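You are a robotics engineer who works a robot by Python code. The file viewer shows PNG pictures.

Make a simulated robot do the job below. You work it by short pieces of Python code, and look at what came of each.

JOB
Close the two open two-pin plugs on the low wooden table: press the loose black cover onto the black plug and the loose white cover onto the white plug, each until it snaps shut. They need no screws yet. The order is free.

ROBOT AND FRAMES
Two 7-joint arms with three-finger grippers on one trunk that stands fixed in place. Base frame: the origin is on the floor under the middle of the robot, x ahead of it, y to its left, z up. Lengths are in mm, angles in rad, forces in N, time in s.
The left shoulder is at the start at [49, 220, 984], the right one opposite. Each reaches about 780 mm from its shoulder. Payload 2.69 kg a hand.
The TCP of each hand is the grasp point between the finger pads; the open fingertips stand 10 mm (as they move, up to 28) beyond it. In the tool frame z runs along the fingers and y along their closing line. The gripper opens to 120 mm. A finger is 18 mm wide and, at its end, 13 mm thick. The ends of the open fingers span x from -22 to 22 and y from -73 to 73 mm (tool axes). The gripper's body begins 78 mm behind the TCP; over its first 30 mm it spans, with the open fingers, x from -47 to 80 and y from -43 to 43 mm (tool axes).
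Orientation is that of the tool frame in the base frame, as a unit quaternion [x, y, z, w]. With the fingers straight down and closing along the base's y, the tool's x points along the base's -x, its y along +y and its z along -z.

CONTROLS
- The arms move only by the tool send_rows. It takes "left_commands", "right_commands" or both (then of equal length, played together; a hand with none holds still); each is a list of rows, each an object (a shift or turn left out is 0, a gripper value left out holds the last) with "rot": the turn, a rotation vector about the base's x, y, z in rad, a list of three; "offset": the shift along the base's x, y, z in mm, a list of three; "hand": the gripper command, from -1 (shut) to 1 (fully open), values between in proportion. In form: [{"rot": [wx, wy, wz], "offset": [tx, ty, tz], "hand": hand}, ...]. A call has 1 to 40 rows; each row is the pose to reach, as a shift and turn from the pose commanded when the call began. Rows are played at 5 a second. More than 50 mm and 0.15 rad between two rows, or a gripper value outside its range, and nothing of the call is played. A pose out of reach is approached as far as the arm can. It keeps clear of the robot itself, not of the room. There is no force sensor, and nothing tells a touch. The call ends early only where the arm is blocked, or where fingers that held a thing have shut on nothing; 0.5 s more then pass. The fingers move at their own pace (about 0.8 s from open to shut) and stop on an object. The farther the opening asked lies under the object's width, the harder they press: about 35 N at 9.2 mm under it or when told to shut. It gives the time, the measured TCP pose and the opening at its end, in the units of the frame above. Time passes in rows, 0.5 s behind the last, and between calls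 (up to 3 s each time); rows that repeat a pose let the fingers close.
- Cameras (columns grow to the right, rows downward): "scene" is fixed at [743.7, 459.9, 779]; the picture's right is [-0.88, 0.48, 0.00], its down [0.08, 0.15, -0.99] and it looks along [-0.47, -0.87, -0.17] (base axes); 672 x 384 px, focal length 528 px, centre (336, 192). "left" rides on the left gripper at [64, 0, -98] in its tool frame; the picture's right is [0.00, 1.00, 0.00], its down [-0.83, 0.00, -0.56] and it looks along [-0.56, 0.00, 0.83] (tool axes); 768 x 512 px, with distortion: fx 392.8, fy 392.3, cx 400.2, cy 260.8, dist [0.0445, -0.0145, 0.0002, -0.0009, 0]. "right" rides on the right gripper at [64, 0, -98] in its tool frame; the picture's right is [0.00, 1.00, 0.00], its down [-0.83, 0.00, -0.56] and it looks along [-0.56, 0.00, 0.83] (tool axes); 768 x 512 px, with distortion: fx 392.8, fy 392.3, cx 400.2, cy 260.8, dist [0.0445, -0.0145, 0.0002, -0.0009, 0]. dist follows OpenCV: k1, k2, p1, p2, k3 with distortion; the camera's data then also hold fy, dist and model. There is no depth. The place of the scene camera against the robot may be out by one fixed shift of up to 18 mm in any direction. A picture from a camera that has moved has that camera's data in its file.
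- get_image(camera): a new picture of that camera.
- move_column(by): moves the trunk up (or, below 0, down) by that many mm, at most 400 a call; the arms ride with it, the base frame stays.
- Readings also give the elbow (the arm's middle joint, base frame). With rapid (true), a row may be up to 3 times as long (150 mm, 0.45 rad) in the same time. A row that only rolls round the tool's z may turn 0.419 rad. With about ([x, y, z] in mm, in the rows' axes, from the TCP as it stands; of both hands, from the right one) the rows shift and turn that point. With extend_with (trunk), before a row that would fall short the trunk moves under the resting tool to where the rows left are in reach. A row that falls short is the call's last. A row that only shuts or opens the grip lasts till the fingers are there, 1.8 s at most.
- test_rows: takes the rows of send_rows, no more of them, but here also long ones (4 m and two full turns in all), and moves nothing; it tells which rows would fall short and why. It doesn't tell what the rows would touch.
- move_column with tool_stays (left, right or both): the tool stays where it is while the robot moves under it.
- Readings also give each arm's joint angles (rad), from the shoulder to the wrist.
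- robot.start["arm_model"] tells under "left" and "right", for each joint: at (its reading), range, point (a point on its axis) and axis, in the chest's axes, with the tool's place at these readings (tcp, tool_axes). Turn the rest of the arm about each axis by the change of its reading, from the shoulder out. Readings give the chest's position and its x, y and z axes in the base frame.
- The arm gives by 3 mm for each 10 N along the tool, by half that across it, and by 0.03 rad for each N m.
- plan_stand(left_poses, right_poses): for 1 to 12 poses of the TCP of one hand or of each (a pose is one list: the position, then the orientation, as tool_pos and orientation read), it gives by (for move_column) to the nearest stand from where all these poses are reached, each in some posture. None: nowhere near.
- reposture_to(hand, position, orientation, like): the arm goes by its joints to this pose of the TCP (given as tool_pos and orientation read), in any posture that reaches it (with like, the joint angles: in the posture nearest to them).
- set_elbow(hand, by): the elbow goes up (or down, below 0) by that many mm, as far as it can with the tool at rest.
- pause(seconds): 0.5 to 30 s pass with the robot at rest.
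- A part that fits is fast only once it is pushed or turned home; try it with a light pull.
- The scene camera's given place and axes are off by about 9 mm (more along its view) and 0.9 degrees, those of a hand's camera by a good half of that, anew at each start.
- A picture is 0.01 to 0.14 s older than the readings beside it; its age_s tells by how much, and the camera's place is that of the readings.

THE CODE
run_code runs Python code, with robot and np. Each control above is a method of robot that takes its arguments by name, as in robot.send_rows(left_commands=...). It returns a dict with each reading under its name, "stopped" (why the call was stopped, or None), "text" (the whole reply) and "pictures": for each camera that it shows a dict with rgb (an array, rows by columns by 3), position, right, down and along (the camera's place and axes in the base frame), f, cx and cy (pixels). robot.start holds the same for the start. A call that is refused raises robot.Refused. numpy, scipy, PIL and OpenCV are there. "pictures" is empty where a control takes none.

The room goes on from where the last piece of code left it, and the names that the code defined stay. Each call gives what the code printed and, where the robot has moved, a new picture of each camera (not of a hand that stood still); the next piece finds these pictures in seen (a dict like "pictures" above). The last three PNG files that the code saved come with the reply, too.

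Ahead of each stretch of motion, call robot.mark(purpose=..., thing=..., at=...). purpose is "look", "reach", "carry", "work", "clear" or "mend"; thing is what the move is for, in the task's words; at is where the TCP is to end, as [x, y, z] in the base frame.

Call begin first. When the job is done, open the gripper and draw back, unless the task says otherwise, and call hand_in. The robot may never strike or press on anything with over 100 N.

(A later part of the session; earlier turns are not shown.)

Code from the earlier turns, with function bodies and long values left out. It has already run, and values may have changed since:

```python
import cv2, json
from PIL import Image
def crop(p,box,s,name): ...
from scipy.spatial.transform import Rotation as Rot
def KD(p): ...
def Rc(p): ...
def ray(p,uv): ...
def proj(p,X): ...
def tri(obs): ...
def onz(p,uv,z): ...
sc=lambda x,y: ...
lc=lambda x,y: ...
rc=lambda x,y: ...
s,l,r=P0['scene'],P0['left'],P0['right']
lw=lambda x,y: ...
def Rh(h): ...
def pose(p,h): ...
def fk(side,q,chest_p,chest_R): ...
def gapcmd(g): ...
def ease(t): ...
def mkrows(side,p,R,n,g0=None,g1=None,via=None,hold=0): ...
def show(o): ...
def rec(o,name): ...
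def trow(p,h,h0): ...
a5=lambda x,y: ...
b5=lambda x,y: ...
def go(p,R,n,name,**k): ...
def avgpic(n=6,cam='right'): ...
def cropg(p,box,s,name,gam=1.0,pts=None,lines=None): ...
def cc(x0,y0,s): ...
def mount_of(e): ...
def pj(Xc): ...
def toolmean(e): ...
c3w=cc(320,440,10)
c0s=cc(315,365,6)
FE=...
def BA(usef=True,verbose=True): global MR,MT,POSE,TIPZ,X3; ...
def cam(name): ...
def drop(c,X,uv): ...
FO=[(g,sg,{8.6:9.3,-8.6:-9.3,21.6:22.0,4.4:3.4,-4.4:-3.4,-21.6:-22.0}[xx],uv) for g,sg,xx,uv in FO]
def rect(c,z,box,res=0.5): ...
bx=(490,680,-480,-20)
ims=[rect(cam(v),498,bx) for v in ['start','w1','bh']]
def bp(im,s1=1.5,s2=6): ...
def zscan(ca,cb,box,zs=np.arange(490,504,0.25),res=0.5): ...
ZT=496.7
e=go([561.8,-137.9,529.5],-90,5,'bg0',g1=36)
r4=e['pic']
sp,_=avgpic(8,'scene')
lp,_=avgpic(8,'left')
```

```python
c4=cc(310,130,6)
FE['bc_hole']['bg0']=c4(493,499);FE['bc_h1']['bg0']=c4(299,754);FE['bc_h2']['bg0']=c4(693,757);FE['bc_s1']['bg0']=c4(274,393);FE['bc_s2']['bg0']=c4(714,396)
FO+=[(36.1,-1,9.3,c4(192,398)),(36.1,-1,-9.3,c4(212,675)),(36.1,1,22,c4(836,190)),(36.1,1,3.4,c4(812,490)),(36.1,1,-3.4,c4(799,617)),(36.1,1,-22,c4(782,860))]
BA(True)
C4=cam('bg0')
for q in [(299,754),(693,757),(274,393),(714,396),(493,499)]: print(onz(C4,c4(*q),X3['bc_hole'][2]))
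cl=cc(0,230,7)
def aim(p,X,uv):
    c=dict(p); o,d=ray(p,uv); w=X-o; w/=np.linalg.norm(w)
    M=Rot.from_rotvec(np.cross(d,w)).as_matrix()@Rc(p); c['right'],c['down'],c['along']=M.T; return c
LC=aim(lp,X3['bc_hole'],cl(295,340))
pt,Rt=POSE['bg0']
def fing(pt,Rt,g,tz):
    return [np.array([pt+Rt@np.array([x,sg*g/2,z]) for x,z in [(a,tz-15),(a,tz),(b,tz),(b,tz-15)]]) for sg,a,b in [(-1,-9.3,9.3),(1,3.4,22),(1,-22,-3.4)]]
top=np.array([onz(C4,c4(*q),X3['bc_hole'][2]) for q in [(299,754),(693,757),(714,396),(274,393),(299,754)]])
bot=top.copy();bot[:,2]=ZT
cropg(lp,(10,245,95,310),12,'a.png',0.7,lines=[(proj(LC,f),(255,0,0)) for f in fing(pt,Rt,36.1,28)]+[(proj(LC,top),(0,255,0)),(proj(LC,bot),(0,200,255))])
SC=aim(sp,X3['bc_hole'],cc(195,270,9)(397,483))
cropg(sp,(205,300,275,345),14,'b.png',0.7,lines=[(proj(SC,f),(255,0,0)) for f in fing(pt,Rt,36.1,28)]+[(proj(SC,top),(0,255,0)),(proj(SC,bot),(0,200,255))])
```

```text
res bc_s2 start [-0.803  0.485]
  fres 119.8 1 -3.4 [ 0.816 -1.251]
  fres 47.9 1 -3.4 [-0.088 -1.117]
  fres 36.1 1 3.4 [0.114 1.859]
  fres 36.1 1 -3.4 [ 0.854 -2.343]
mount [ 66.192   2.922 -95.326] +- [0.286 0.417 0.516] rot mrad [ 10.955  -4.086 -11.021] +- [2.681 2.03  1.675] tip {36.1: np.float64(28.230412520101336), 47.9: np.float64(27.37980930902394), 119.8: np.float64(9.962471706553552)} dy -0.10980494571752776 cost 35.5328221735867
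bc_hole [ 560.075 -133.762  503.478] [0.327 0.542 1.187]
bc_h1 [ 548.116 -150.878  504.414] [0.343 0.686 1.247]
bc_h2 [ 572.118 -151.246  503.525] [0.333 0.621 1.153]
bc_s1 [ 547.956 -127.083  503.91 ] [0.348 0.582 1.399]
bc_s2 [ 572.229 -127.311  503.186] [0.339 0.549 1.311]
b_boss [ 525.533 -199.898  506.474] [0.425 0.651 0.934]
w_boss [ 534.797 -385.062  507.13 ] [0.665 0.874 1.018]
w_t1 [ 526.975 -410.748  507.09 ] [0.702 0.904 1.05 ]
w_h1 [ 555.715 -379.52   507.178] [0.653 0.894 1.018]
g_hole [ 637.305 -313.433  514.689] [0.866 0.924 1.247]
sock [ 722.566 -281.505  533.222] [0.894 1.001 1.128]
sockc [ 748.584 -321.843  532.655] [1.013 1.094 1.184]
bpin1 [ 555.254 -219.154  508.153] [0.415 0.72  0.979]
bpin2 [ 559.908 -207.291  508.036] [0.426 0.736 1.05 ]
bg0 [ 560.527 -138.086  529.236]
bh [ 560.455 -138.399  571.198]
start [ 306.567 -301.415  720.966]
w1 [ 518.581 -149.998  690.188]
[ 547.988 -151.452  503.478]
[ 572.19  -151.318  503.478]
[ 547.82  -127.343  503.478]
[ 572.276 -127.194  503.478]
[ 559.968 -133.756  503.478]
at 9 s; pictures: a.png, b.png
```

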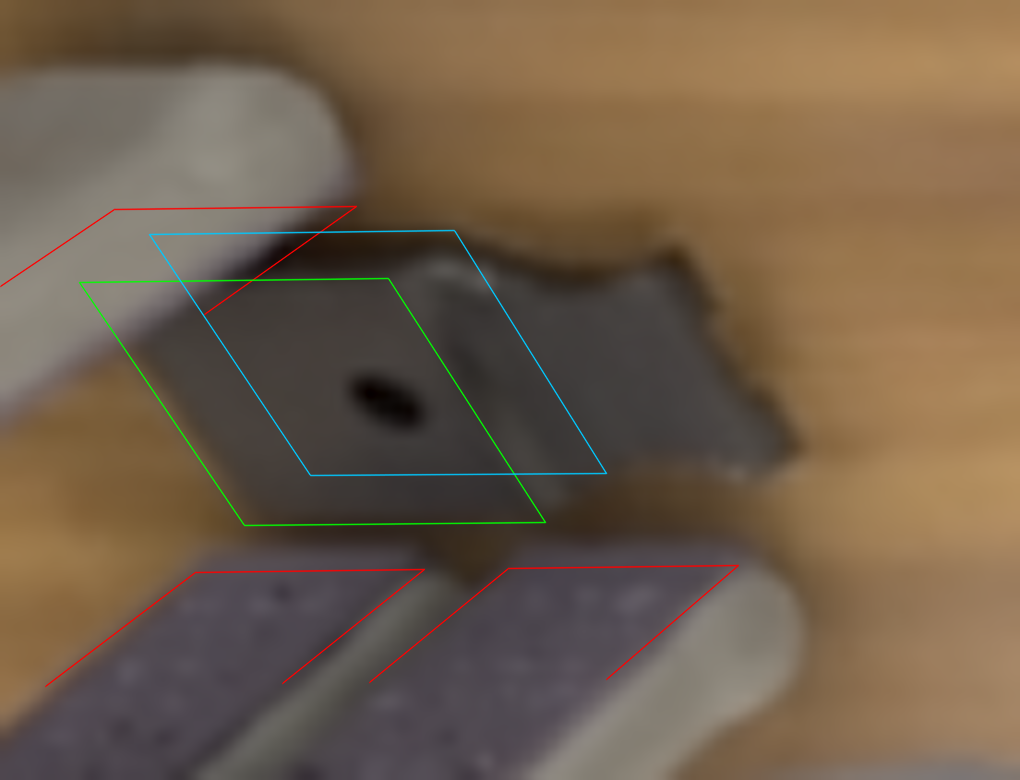

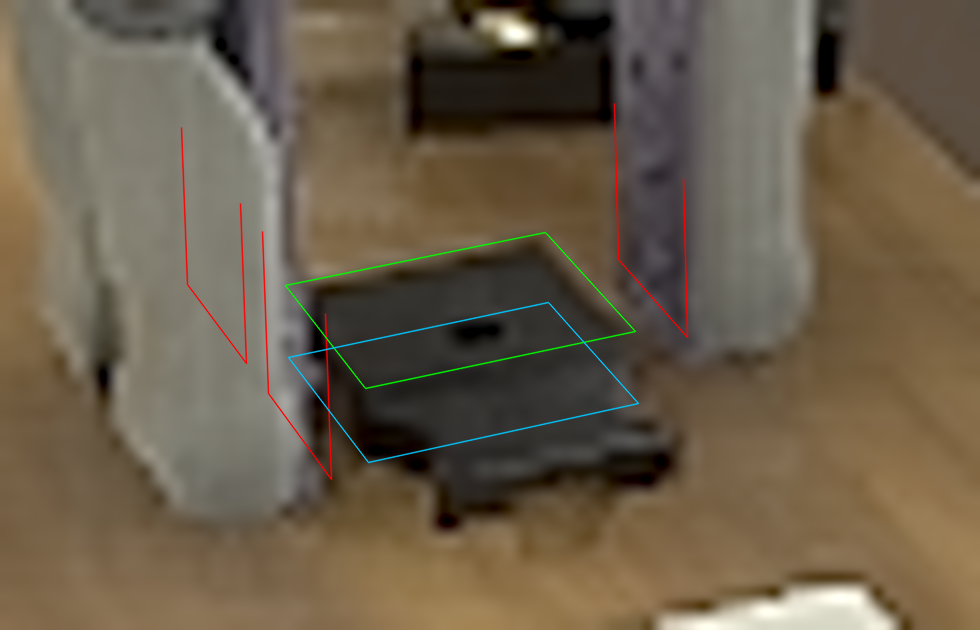

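```python
lp2,_=avgpic(16,'left')
f=lp2['f32']
for cols in [(30,42),(54,58),(44,48)]:
    print(cols)
    for y in range(260,296): print(y,np.round(f[y,cols[0]:cols[1]].mean(0)),end=' | ')
    print()
print('white')
for y in range(258,292): print(y,np.round(f[y,114:119].mean(0)),end=' | ')
cropg(lp2,(10,245,95,310),12,'a.png',0.5)
for q in [(335,680),(570,622),(645,715),(415,778)]: print(onz(SC,cc(215,285,11)(*q),503.5))
for q in [(720,257),(905,256),(790,400)]: print(onz(LC,cl(*q),503.5))
```

```text
(30, 42)
260 [87. 78. 68.] | 261 [81. 71. 62.] | 262 [70. 60. 51.] | 263 [59. 49. 41.] | 264 [41. 32. 27.] | 265 [28. 20. 18.] | 266 [20. 14. 12.] | 267 [20. 16. 14.] | 268 [31. 27. 24.] | 269 [37. 33. 30.] | 270 [39. 34. 31.] | 271 [39. 35. 31.] | 272 [41. 36. 32.] | 273 [42. 37. 33.] | 274 [42. 37. 34.] | 275 [42. 37. 34.] | 276 [37. 32. 29.] | 277 [34. 29. 26.] | 278 [35. 30. 27.] | 279 [38. 33. 30.] | 280 [41. 36. 33.] | 281 [42. 37. 34.] | 282 [41. 36. 33.] | 283 [40. 35. 32.] | 284 [39. 34. 31.] | 285 [38. 32. 30.] | 286 [38. 32. 28.] | 287 [37. 30. 25.] | 288 [34. 25. 18.] | 289 [34. 24. 17.] | 290 [41. 32. 29.] | 291 [51. 44. 47.] | 292 [51. 45. 51.] | 293 [49. 43. 50.] | 294 [48. 43. 49.] | 295 [51. 46. 52.] | 
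(54, 58)
260 [105.  72.  39.] | 261 [98. 67. 36.] | 262 [87. 59. 30.] | 263 [75. 50. 24.] | 264 [69. 47. 24.] | 265 [64. 44. 24.] | 266 [51. 36. 21.] | 267 [31. 21. 12.] | 268 [27. 21. 16.] | 269 [33. 29. 26.] | 270 [39. 36. 34.] | 271 [40. 37. 35.] | 272 [39. 36. 35.] | 273 [39. 36. 35.] | 274 [38. 35. 34.] | 275 [37. 35. 33.] | 276 [36. 33. 32.] | 277 [35. 32. 31.] | 278 [34. 31. 31.] | 279 [34. 31. 30.] | 280 [34. 31. 30.] | 281 [34. 31. 30.] | 282 [35. 32. 31.] | 283 [37. 34. 32.] | 284 [38. 35. 32.] | 285 [38. 35. 31.] | 286 [39. 34. 29.] | 287 [33. 27. 20.] | 288 [31. 23. 15.] | 289 [33. 24. 18.] | 290 [39. 31. 31.] | 291 [45. 39. 43.] | 292 [45. 39. 46.] | 293 [46. 41. 48.] | 294 [48. 43. 51.] | 295 [49. 44. 51.] | 
(44, 48)
260 [79. 54. 28.] | 261 [74. 50. 25.] | 262 [68. 47. 24.] | 263 [59. 41. 24.] | 264 [37. 25. 13.] | 265 [25. 18. 11.] | 266 [34. 29. 25.] | 267 [50. 46. 43.] | 268 [44. 40. 37.] | 269 [40. 36. 34.] | 270 [40. 36. 34.] | 271 [38. 34. 32.] | 272 [37. 33. 31.] | 273 [37. 33. 31.] | 274 [37. 33. 31.] | 275 [38. 34. 32.] | 276 [38. 34. 32.] | 277 [34. 30. 29.] | 278 [28. 25. 24.] | 279 [25. 22. 22.] | 280 [30. 27. 26.] | 281 [35. 32. 32.] | 282 [35. 32. 31.] | 283 [33. 30. 30.] | 284 [31. 28. 28.] | 285 [30. 27. 26.] | 286 [30. 26. 26.] | 287 [29. 24. 23.] | 288 [27. 20. 16.] | 289 [27. 19. 13.] | 290 [29. 21. 16.] | 291 [29. 23. 20.] | 292 [34. 29. 26.] | 293 [49. 45. 41.] | 294 [54. 50. 46.] | 295 [50. 47. 43.] | 
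white
258 [119.  83.  50.] | 259 [115.  81.  50.] | 260 [112.  81.  52.] | 261 [109.  80.  53.] | 262 [108.  84.  60.] | 263 [120. 102.  81.] | 264 [124. 112.  94.] | 265 [123. 113.  95.] | 266 [156. 146. 126.] | 267 [232. 224. 200.] | 268 [253. 248. 224.] | 269 [253. 248. 223.] | 270 [253. 248. 223.] | 271 [253. 248. 223.] | 272 [253. 247. 222.] | 273 [253. 247. 222.] | 274 [253. 247. 222.] | 275 [253. 246. 221.] | 276 [252. 246. 220.] | 277 [253. 246. 221.] | 278 [253. 247. 221.] | 279 [253. 247. 221.] | 280 [253. 247. 222.] | 281 [253. 247. 222.] | 282 [253. 247. 222.] | 283 [253. 247. 221.] | 284 [253. 247. 221.] | 285 [254. 248. 221.] | 286 [248. 235. 205.] | 287 [182. 158. 125.] | 288 [144. 114.  81.] | 289 [143. 114.  84.] | 290 [144. 121.  96.] | 291 [148. 131. 111.] | [572.984 -71.477 503.5  ]
[547.323 -72.336 503.5  ]
[548.021 -49.578 503.5  ]
[572.74 -48.01 503.5 ]
[546.819 -70.384 503.5  ]
[546.923 -45.672 503.5  ]
[571.307 -71.148 503.5  ]
at 9 s; pictures: a.png
```

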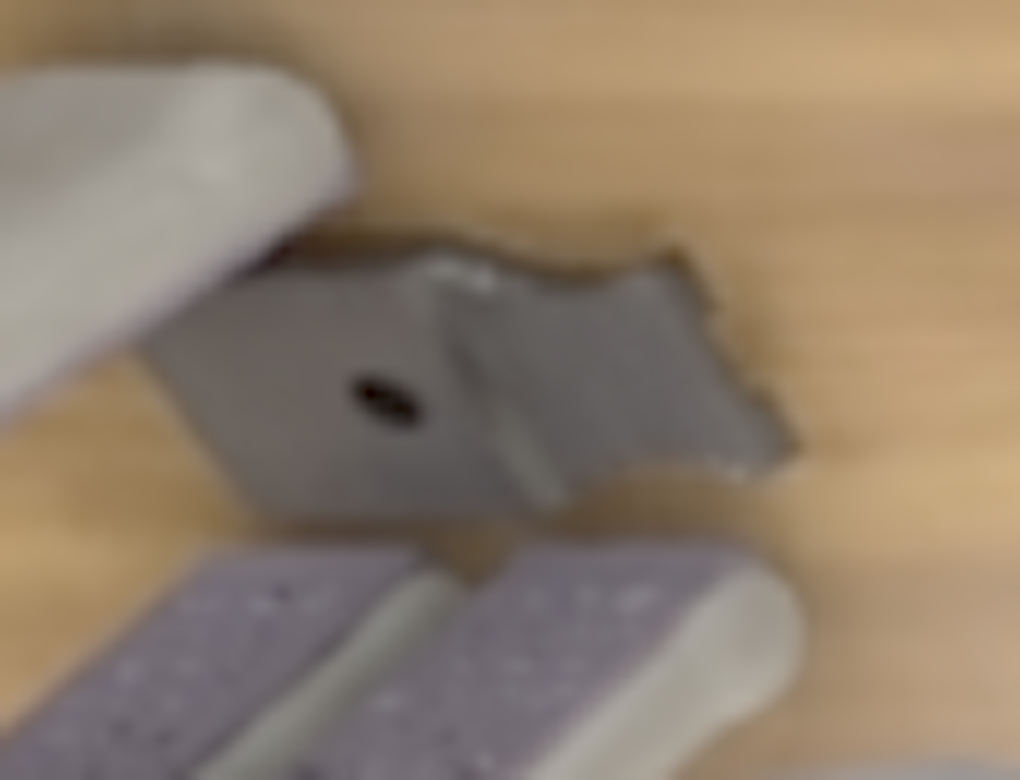

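```python
def views(e,boxr=(310,120,490,300),boxs=(195,280,285,350),boxl=(0,225,110,320),n=8):
    e['pic'],_=avgpic(n); e['scene'],_=avgpic(n,'scene'); e['left'],_=avgpic(n,'left'); print('tool',toolmean(e)[0])
    for k,b,nm in [('pic',boxr,'a.png'),('scene',boxs,'b.png'),('left',boxl,'c.png')]:
        if b: cropg(e[k],b,int(1080/max(b[2]-b[0],b[3]-b[1])),nm,0.55)
robot.mark(purpose='reach',thing='the loose black cover',at=[560.2,-137,528.3])
e=go([561.4,-136.8,528.6],-90,2,'bg1',g1=14,hold=3)
views(e)
```

```text
bg1 stopped None pos [ 560.6 -137.3  529. ] err [-0.8 -0.5  0.4] rot err deg [-0.405 -0.081 -0.243] gap 24.8
t: 10.1
right_tool_pos: [560.6, -137.3, 529.0]
right_orientation: [0.709, 0.706, -0.002, 0.003]
right_finger_gap: 24.8
right_joint angles: [2.323, -0.267, -0.173, 0.969, 0.295, -0.799, 1.599]
right_elbow: [348.5, -147.8, 918.5]
right joints allow a turn about the tool's z of: [1.047, -5.236]
trunk travel left (down, up): [-265.0, 172.0]
chest position: [50.0, 0.4, 906.3]
tool [ 560.498 -136.983  528.9  ]
at 10 s; pictures: scene, right, a.png, b.png, c.png
```

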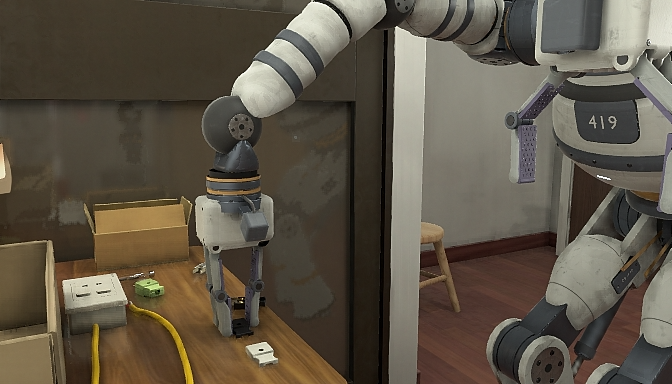

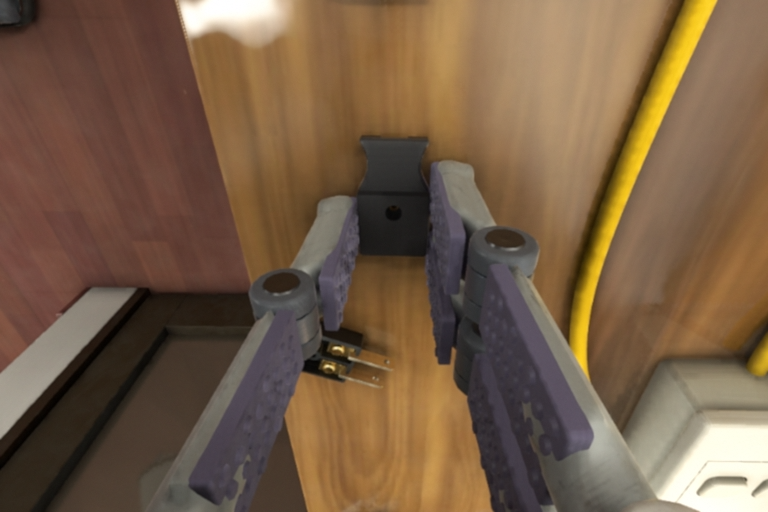

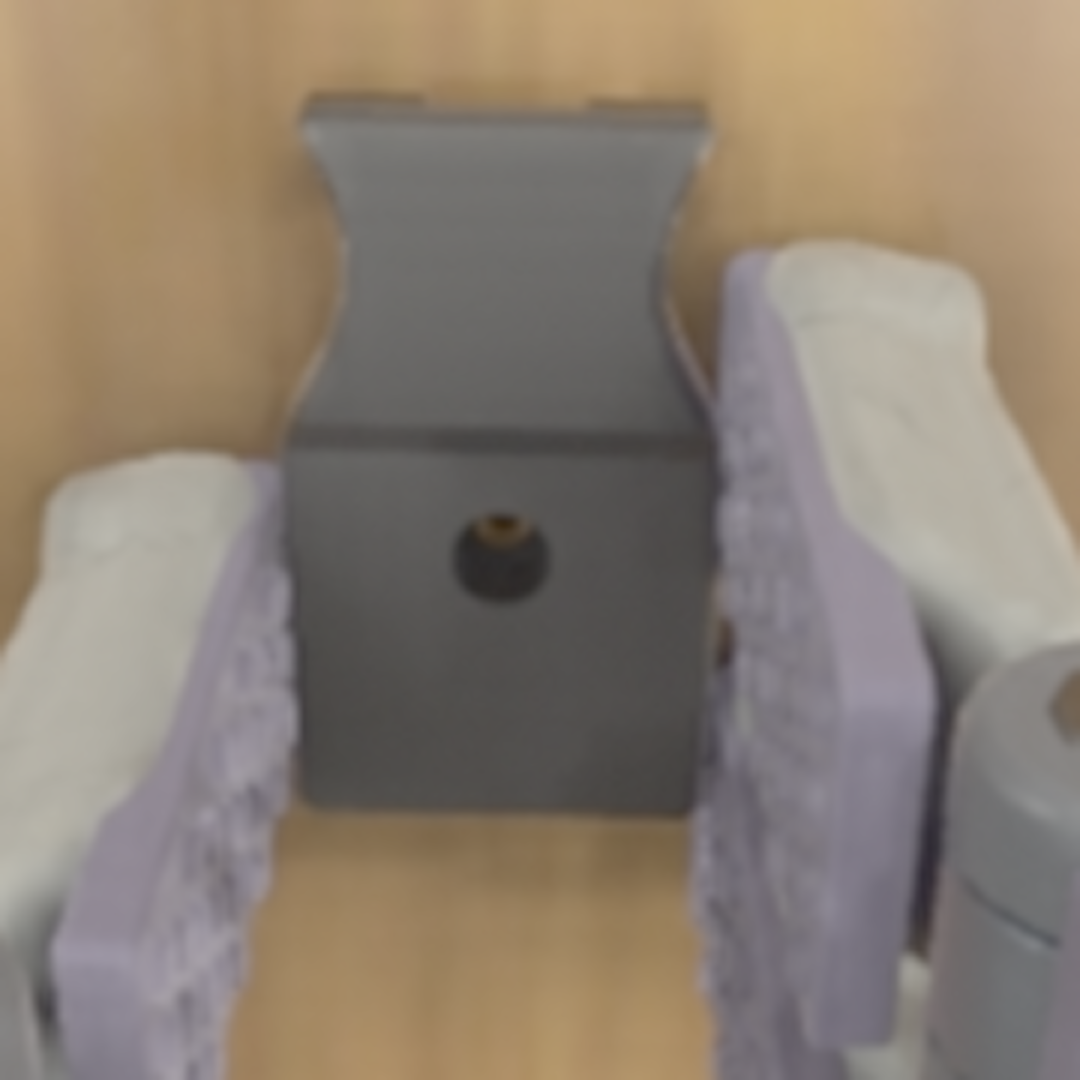

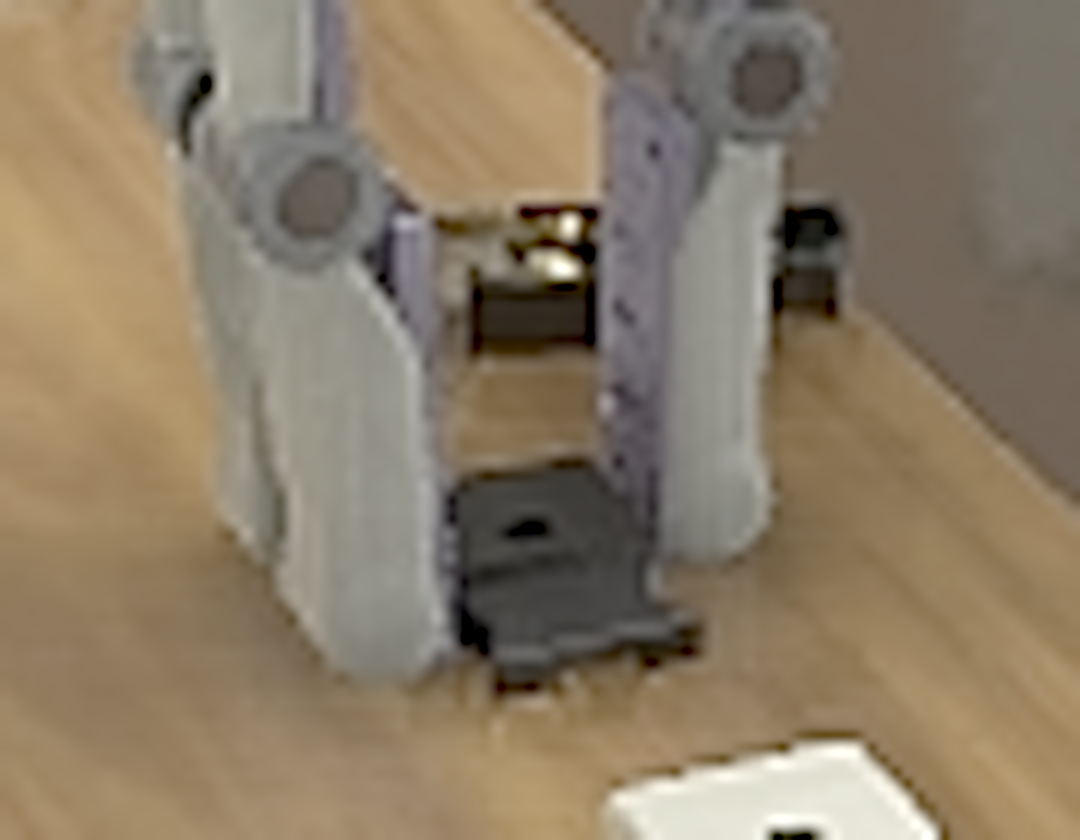

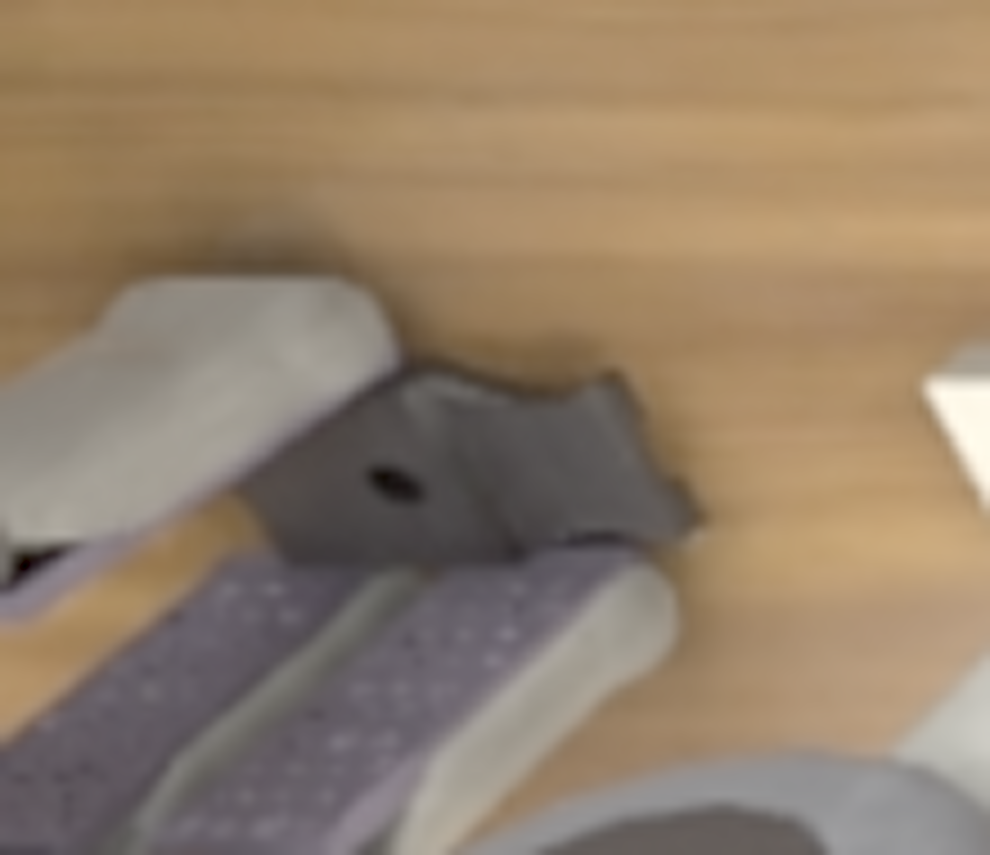

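```python
robot.mark(purpose='carry',thing='the black cover to the black plug',at=[529.5,-201.5,560])
e=go([530.7,-201.3,560],-22.3,14,'bp0',via=[[561.4,-136.8,565],[540,-185,572]])
views(e,boxr=(310,80,490,300),boxs=(195,250,295,330),boxl=(0,180,110,300))
```

```text
bp0 stopped None pos [ 529.  -201.5  560.4] err [-1.7 -0.2  0.4] rot err deg [ 0.181 -0.269  0.04 ] gap 24.8
t: 13.2
right_tool_pos: [529.0, -201.5, 560.4]
right_orientation: [0.193, 0.981, 0.002, 0.002]
right_finger_gap: 24.8
right_joint angles: [2.536, -0.005, 0.056, 1.319, -0.08, -0.639, 0.482]
right_elbow: [348.0, -213.8, 978.6]
right joints allow a turn about the tool's z of: [2.793, -4.014]
trunk travel left (down, up): [-265.0, 172.0]
chest position: [50.1, 0.4, 906.3]
tool [ 529.172 -201.79   560.272]
at 13 s; pictures: scene, right, a.png, b.png, c.png
```

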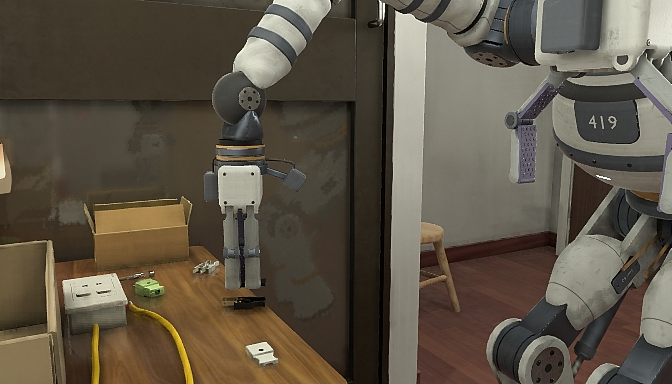

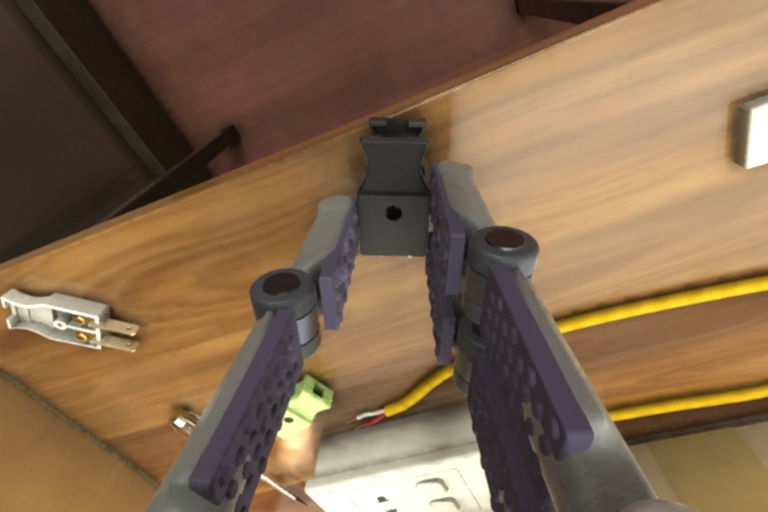

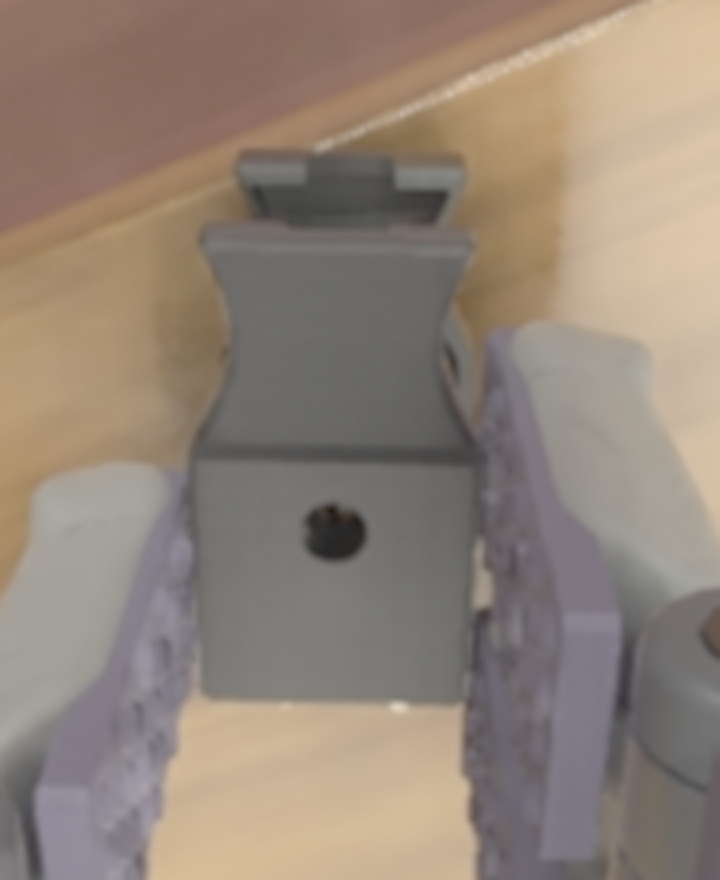

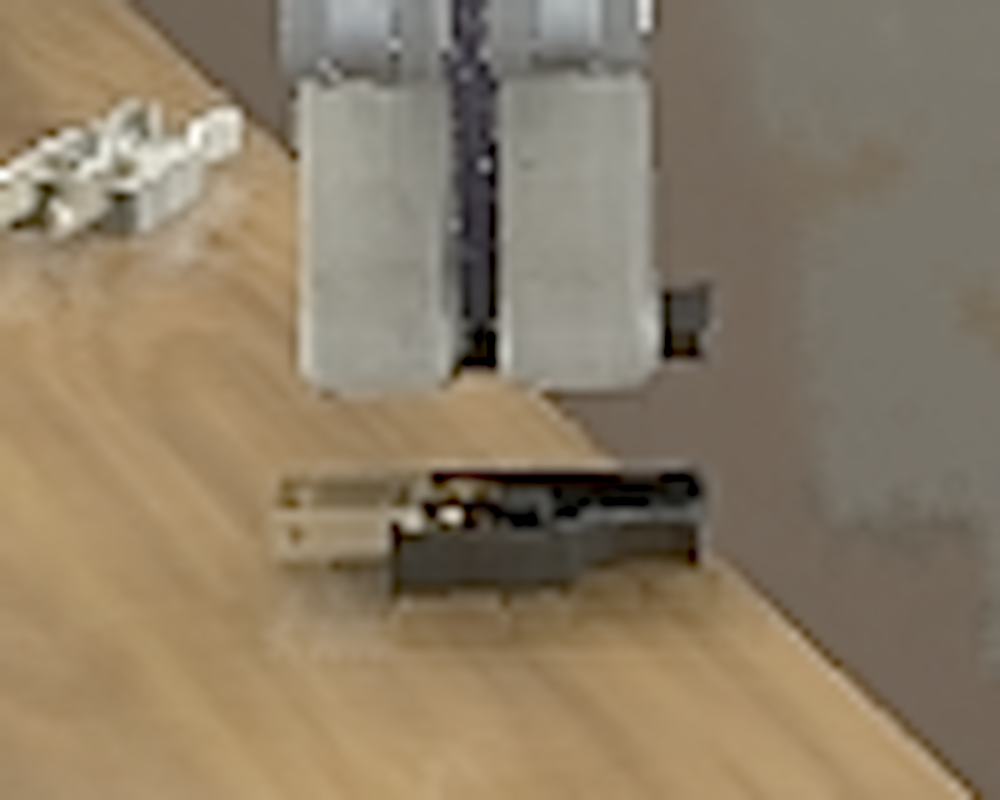

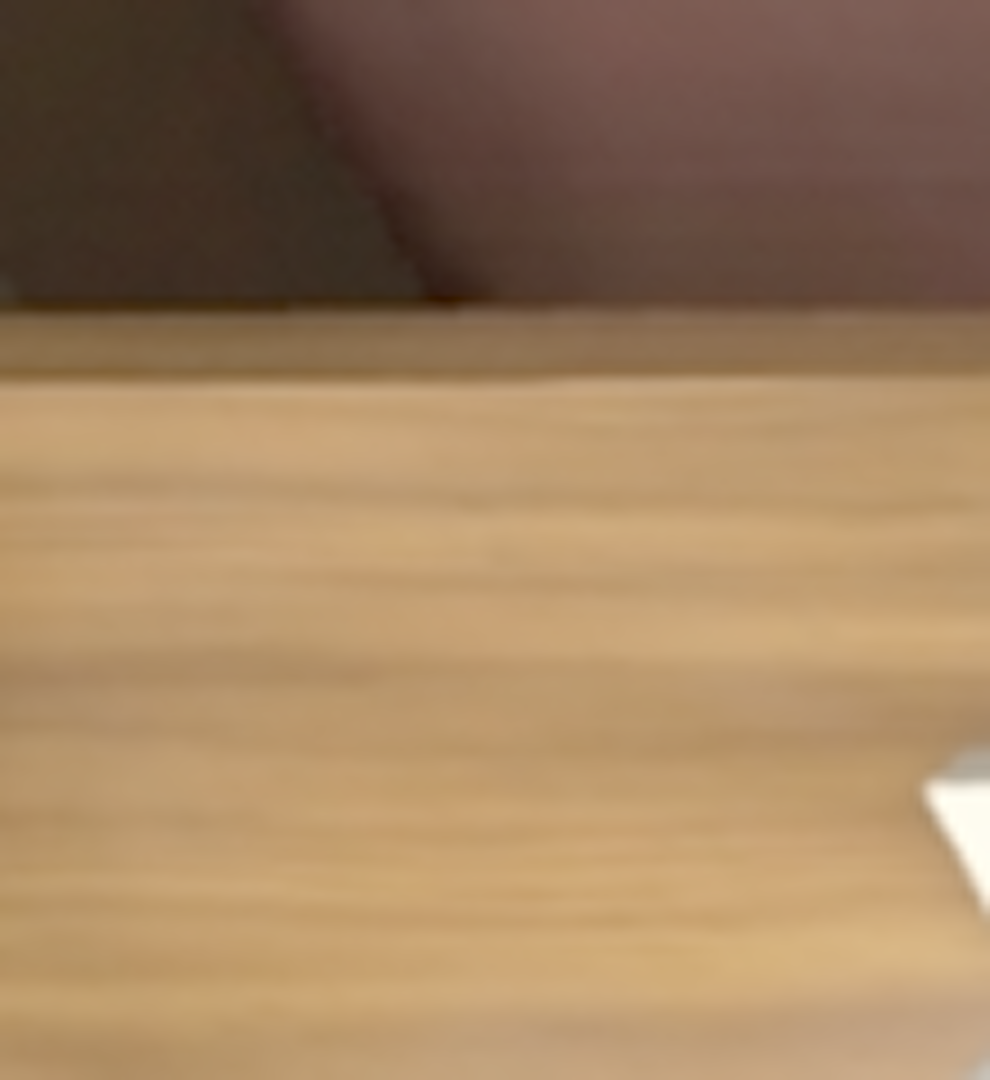

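```python
e['pic'],_=avgpic(16); r5=e['pic']
cropg(r5,(352,108,440,160),14,'a.png',0.55)
cropg(r5,(0,280,145,360),8,'b.png',0.9)
cropg(r5,(260,365,400,512),7,'c.png',0.9)
```

```text
at 13 s; pictures: a.png, b.png, c.png
```

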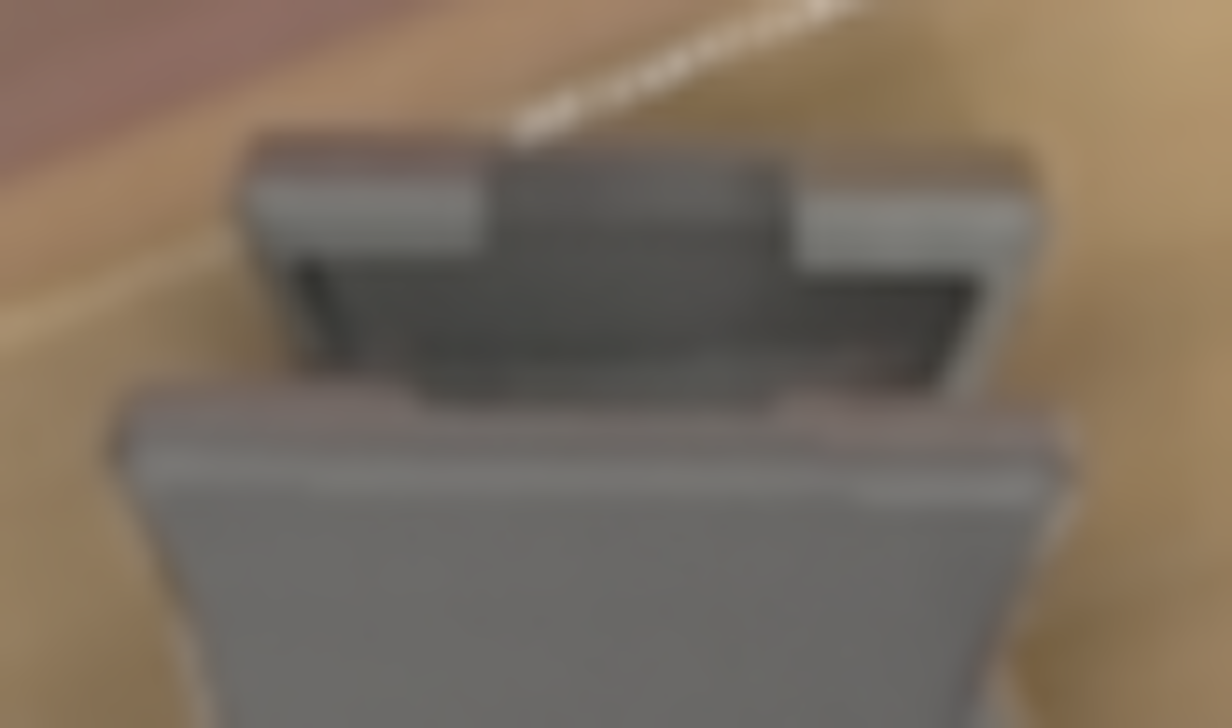

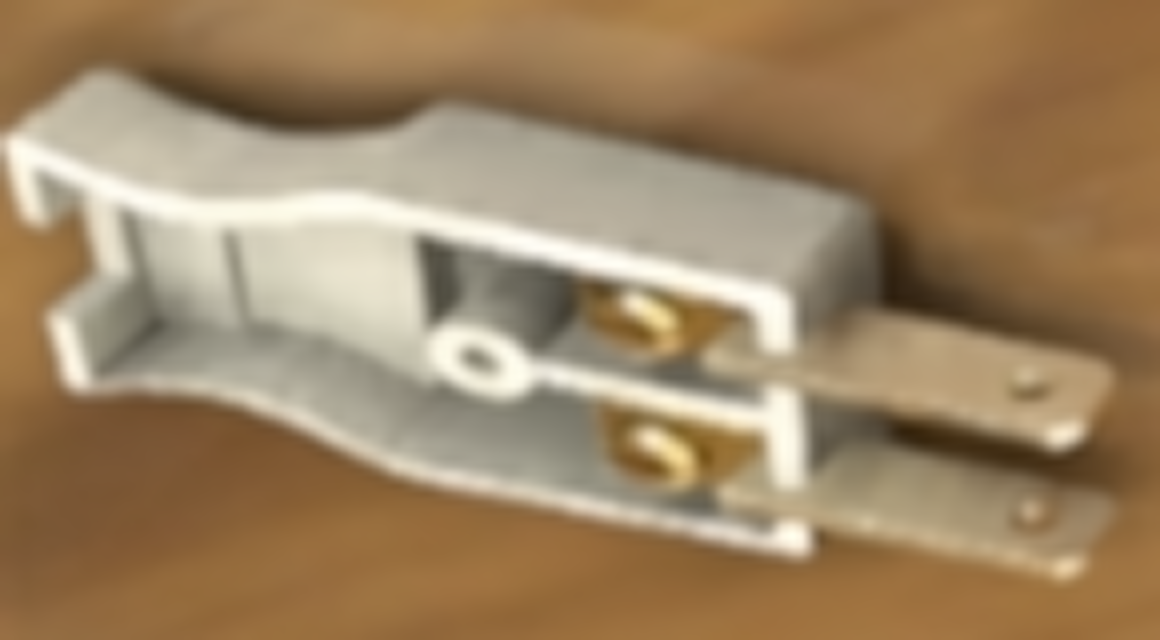

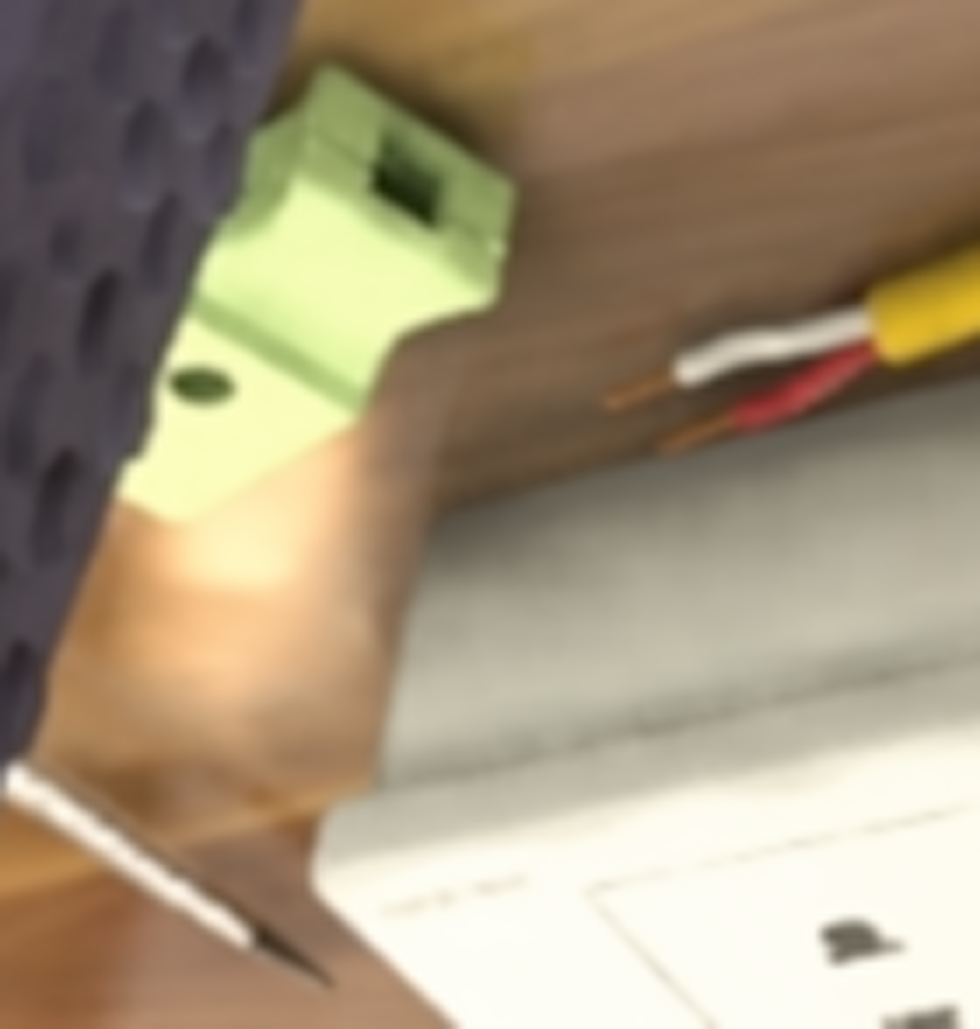

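```python
c5=cc(352,108,14);c5w=cc(0,280,8);c5g=cc(260,365,7)
FE['w_boss']['bp0']=c5w(479,361);FE['w_t1']['bp0']=c5w(70,393);FE['w_h1']['bp0']=c5w(813,557)
FE['w_h2']={'bh':c3w(431,234),'bp0':c5w(789,289),'w1':b5(364,163)}
FE['w_t2']={'bh':c3w(115,455),'bp0':c5w(2,133),'w1':b5(188,243)}
FE['g_hole']['bp0']=c5g(201,386);FE['sock']['bp0']=c5g(948,1024)
FE['sock2']={'start':c0s(584,470),'bp0':c5g(857,941)}
del FE['sock']['bp0']
FE['b_t1']={'w1':a5(65,600),'bp0':c5(236,178)}
FE['b_t2']={'w1':a5(158,497),'bp0':c5(1046,198)}
BA(True)
C5=cam('bp0')
for box in [(510,590,-330,-260),(510,542,-165,-110)]:
    print(box,zscan(cam('start'),cam('w1'),box),zscan(C5,cam('bh'),box),zscan(cam('w1'),C5,box))
zr=X3['b_boss'][2]
pp=np.array([onz(C5,c5(*q),zr) for q in [(236,178),(488,183),(795,192),(1046,198)]]);print(pp,np.linalg.norm(pp[3]-pp[0]),np.linalg.norm(pp[2]-pp[1]))
for dz in [21,22.5,24]:
    cp_=np.array([onz(C5,c5(*q),zr+dz) for q in [(114,382),(415,387),(778,396),(1072,403)]]);print(dz,cp_.mean(0)-pp.mean(0),np.linalg.norm(cp_[3]-cp_[0]),np.linalg.norm(cp_[2]-cp_[1]))
ang=lambda a,b:np.degrees(np.arctan2(*(b-a)[[1,0]]))-90
print(ang(pp[0],pp[3]),ang(cp_[0],cp_[3]))
```

```text
res bc_s2 start [-0.801  0.49 ]
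  res w_h2 w1 [-0.726  0.174]
  fres 119.8 1 -3.4 [ 0.786 -1.336]
  fres 47.9 1 -3.4 [-0.07  -1.139]
  fres 36.1 1 3.4 [0.145 1.844]
  fres 36.1 1 -3.4 [ 0.872 -2.368]
mount [ 66.282   2.633 -95.282] +- [0.27  0.358 0.507] rot mrad [  9.048  -4.843 -11.58 ] +- [2.291 1.781 1.61 ] tip {36.1: np.float64(28.22489307492031), 47.9: np.float64(27.367587751145447), 119.8: np.float64(9.961622527026064)} dy -0.11323611588066726 cost 41.36226615340575
bc_hole [ 560.129 -133.383  504.406] [0.314 0.448 0.987]
bc_h1 [ 548.245 -150.533  505.104] [0.318 0.616 1.142]
bc_h2 [ 572.132 -150.795  504.408] [0.321 0.512 0.962]
bc_s1 [ 548.07  -126.793  504.721] [0.325 0.518 1.27 ]
bc_s2 [ 572.197 -126.928  504.212] [0.331 0.46  1.099]
b_boss [ 525.817 -199.47   507.085] [0.373 0.545 0.818]
w_boss [ 535.242 -384.701  507.507] [0.556 0.761 0.872]
w_t1 [ 527.868 -410.09   507.459] [0.597 0.808 0.905]
w_h1 [ 556.242 -379.001  507.589] [0.566 0.765 0.874]
g_hole [ 637.433 -312.883  515.291] [0.796 0.739 0.995]
sock [ 722.751 -280.859  533.88 ] [0.859 0.884 0.948]
sockc [ 748.911 -321.194  533.33 ] [0.98  0.976 0.991]
bpin1 [ 555.487 -218.667  508.772] [0.377 0.604 0.852]
bpin2 [ 560.102 -206.807  508.689] [0.393 0.625 0.924]
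w_h2 [ 537.551 -362.774  507.348] [0.557 1.042 1.037]
w_t2 [ 511.341 -396.082  506.974] [0.582 1.31  1.145]
sock2 [ 704.886 -280.904  534.794] [1.728 0.817 1.223]
b_t1 [ 500.082 -200.771  504.81 ] [0.459 0.579 1.927]
b_t2 [ 508.232 -180.952  505.471] [0.456 0.423 1.606]
bg0 [ 560.587 -138.15   529.302]
bh [ 560.441 -138.318  571.28 ]
bp0 [ 529.08  -201.962  560.08 ]
start [ 306.701 -301.414  721.057]
w1 [ 518.509 -149.828  690.204]
(510, 590, -330, -260) (np.float64(498.25), np.float64(0.96)) (np.float64(498.5), np.float64(0.35)) (np.float64(499.25), np.float64(0.35))
(510, 542, -165, -110) (np.float64(498.0), np.float64(0.07)) (np.float64(497.5), np.float64(0.5)) (np.float64(497.25), np.float64(0.97))
[[ 499.563 -200.338  507.085]
 [ 502.074 -194.268  507.085]
 [ 505.215 -186.897  507.085]
 [ 507.762 -180.854  507.085]] 21.1381669418056 8.01308979625532
21 [-1.206 -0.41  21.   ] 21.91275154217971 8.304292455675286
22.5 [-1.609 -0.217 22.5  ] 21.65411106343881 8.206275272748444
24 [-2.012 -0.024 24.   ] 21.395470584697907 8.108258089821625
-22.82003702792899 -22.67397133069639
at 13 s; pictures: none, as the robot has not moved
```

```python
robot.mark(purpose='carry',thing='the black cover onto the black plug',at=[530.6,-201.7,542])
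e=go([532.2,-201.05,542],-22.4,4,'bp1')
views(e,boxr=(352,118,440,170),boxs=(210,265,280,320),boxl=None,n=16)
cropg(e['pic'],(340,120,450,300),6,'c.png',0.55)
```

```text
bp1 stopped None pos [ 530.9 -201.6  541.9] err [-1.3  -0.55 -0.1 ] rot err deg [ 0.068 -0.247  0.027] gap 24.8
t: 14.4
right_tool_pos: [530.9, -201.6, 541.9]
right_orientation: [0.194, 0.981, 0.001, 0.002]
right_finger_gap: 24.8
right_joint angles: [2.48, -0.01, 0.054, 1.276, -0.079, -0.627, 0.482]
right_elbow: [347.6, -214.1, 965.9]
right joints allow a turn about the tool's z of: [2.793, -4.014]
trunk travel left (down, up): [-265.0, 172.0]
chest position: [50.2, 0.4, 906.3]
tool [ 530.79  -201.261  541.415]
at 14 s; pictures: scene, right, a.png, b.png, c.png
```

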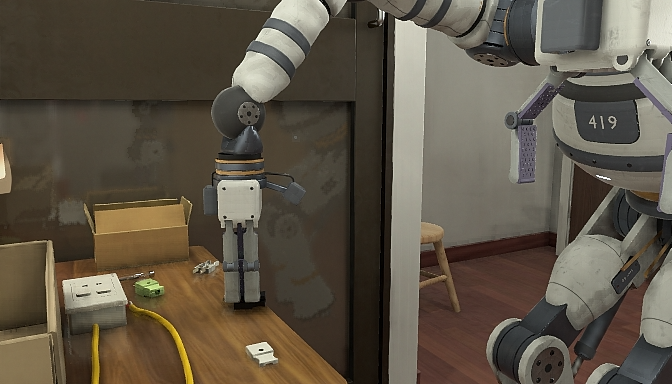

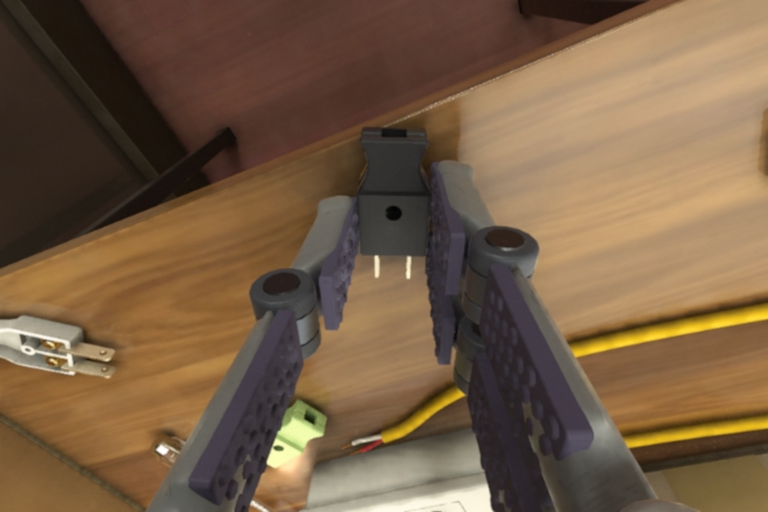

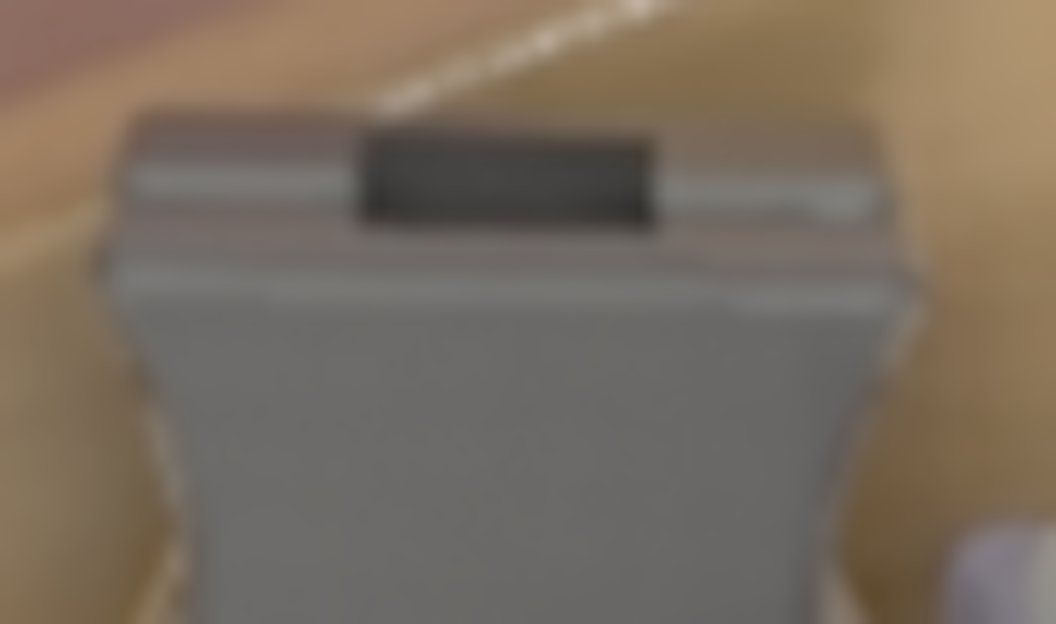

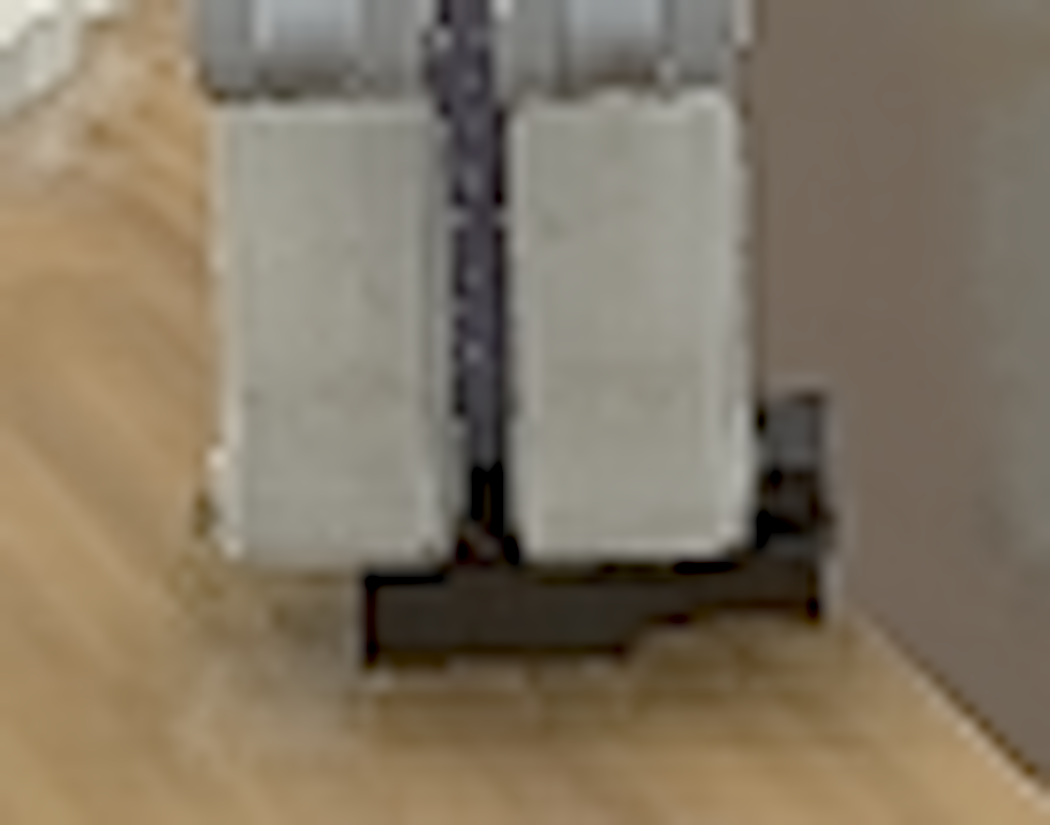

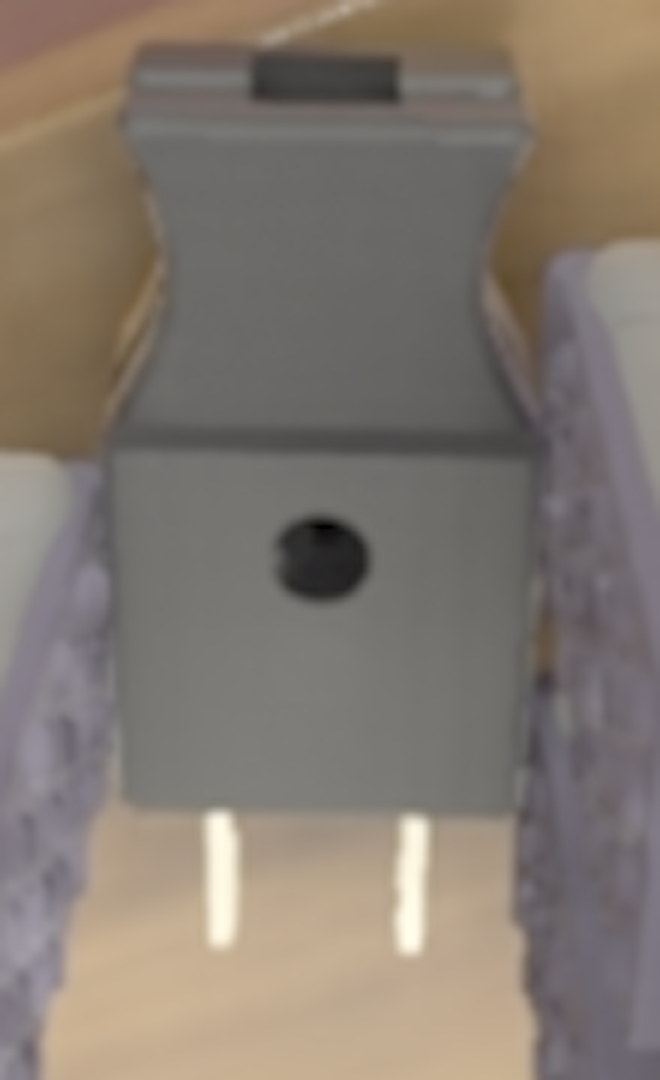

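```python
robot.mark(purpose='work',thing='press the black cover onto the black plug',at=[530.7,-201.5,537.5])
e=go([532.15,-201.15,531],-22.4,6,'bp2',hold=1)
views(e,boxr=(352,118,440,170),boxs=(210,265,280,320),boxl=None,n=16)
cropg(e['pic'],(340,120,450,300),6,'c.png',0.55)
```

```text
bp2 stopped None pos [ 532.4 -201.6  538.3] err [ 0.25 -0.45  7.3 ] rot err deg [ 0.068 -0.247  0.027] gap 24.8
t: 15.9
right_tool_pos: [532.4, -201.6, 538.3]
right_orientation: [0.194, 0.981, 0.001, 0.002]
right_finger_gap: 24.8
right_joint angles: [2.463, -0.009, 0.052, 1.255, -0.079, -0.63, 0.48]
right_elbow: [351.0, -217.2, 955.9]
right joints allow a turn about the tool's z of: [2.967, -4.014]
trunk travel left (down, up): [-265.0, 172.0]
chest position: [46.9, -1.0, 905.3]
tool [ 532.029 -201.913  537.833]
at 16 s; pictures: scene, right, a.png, b.png, c.png
```

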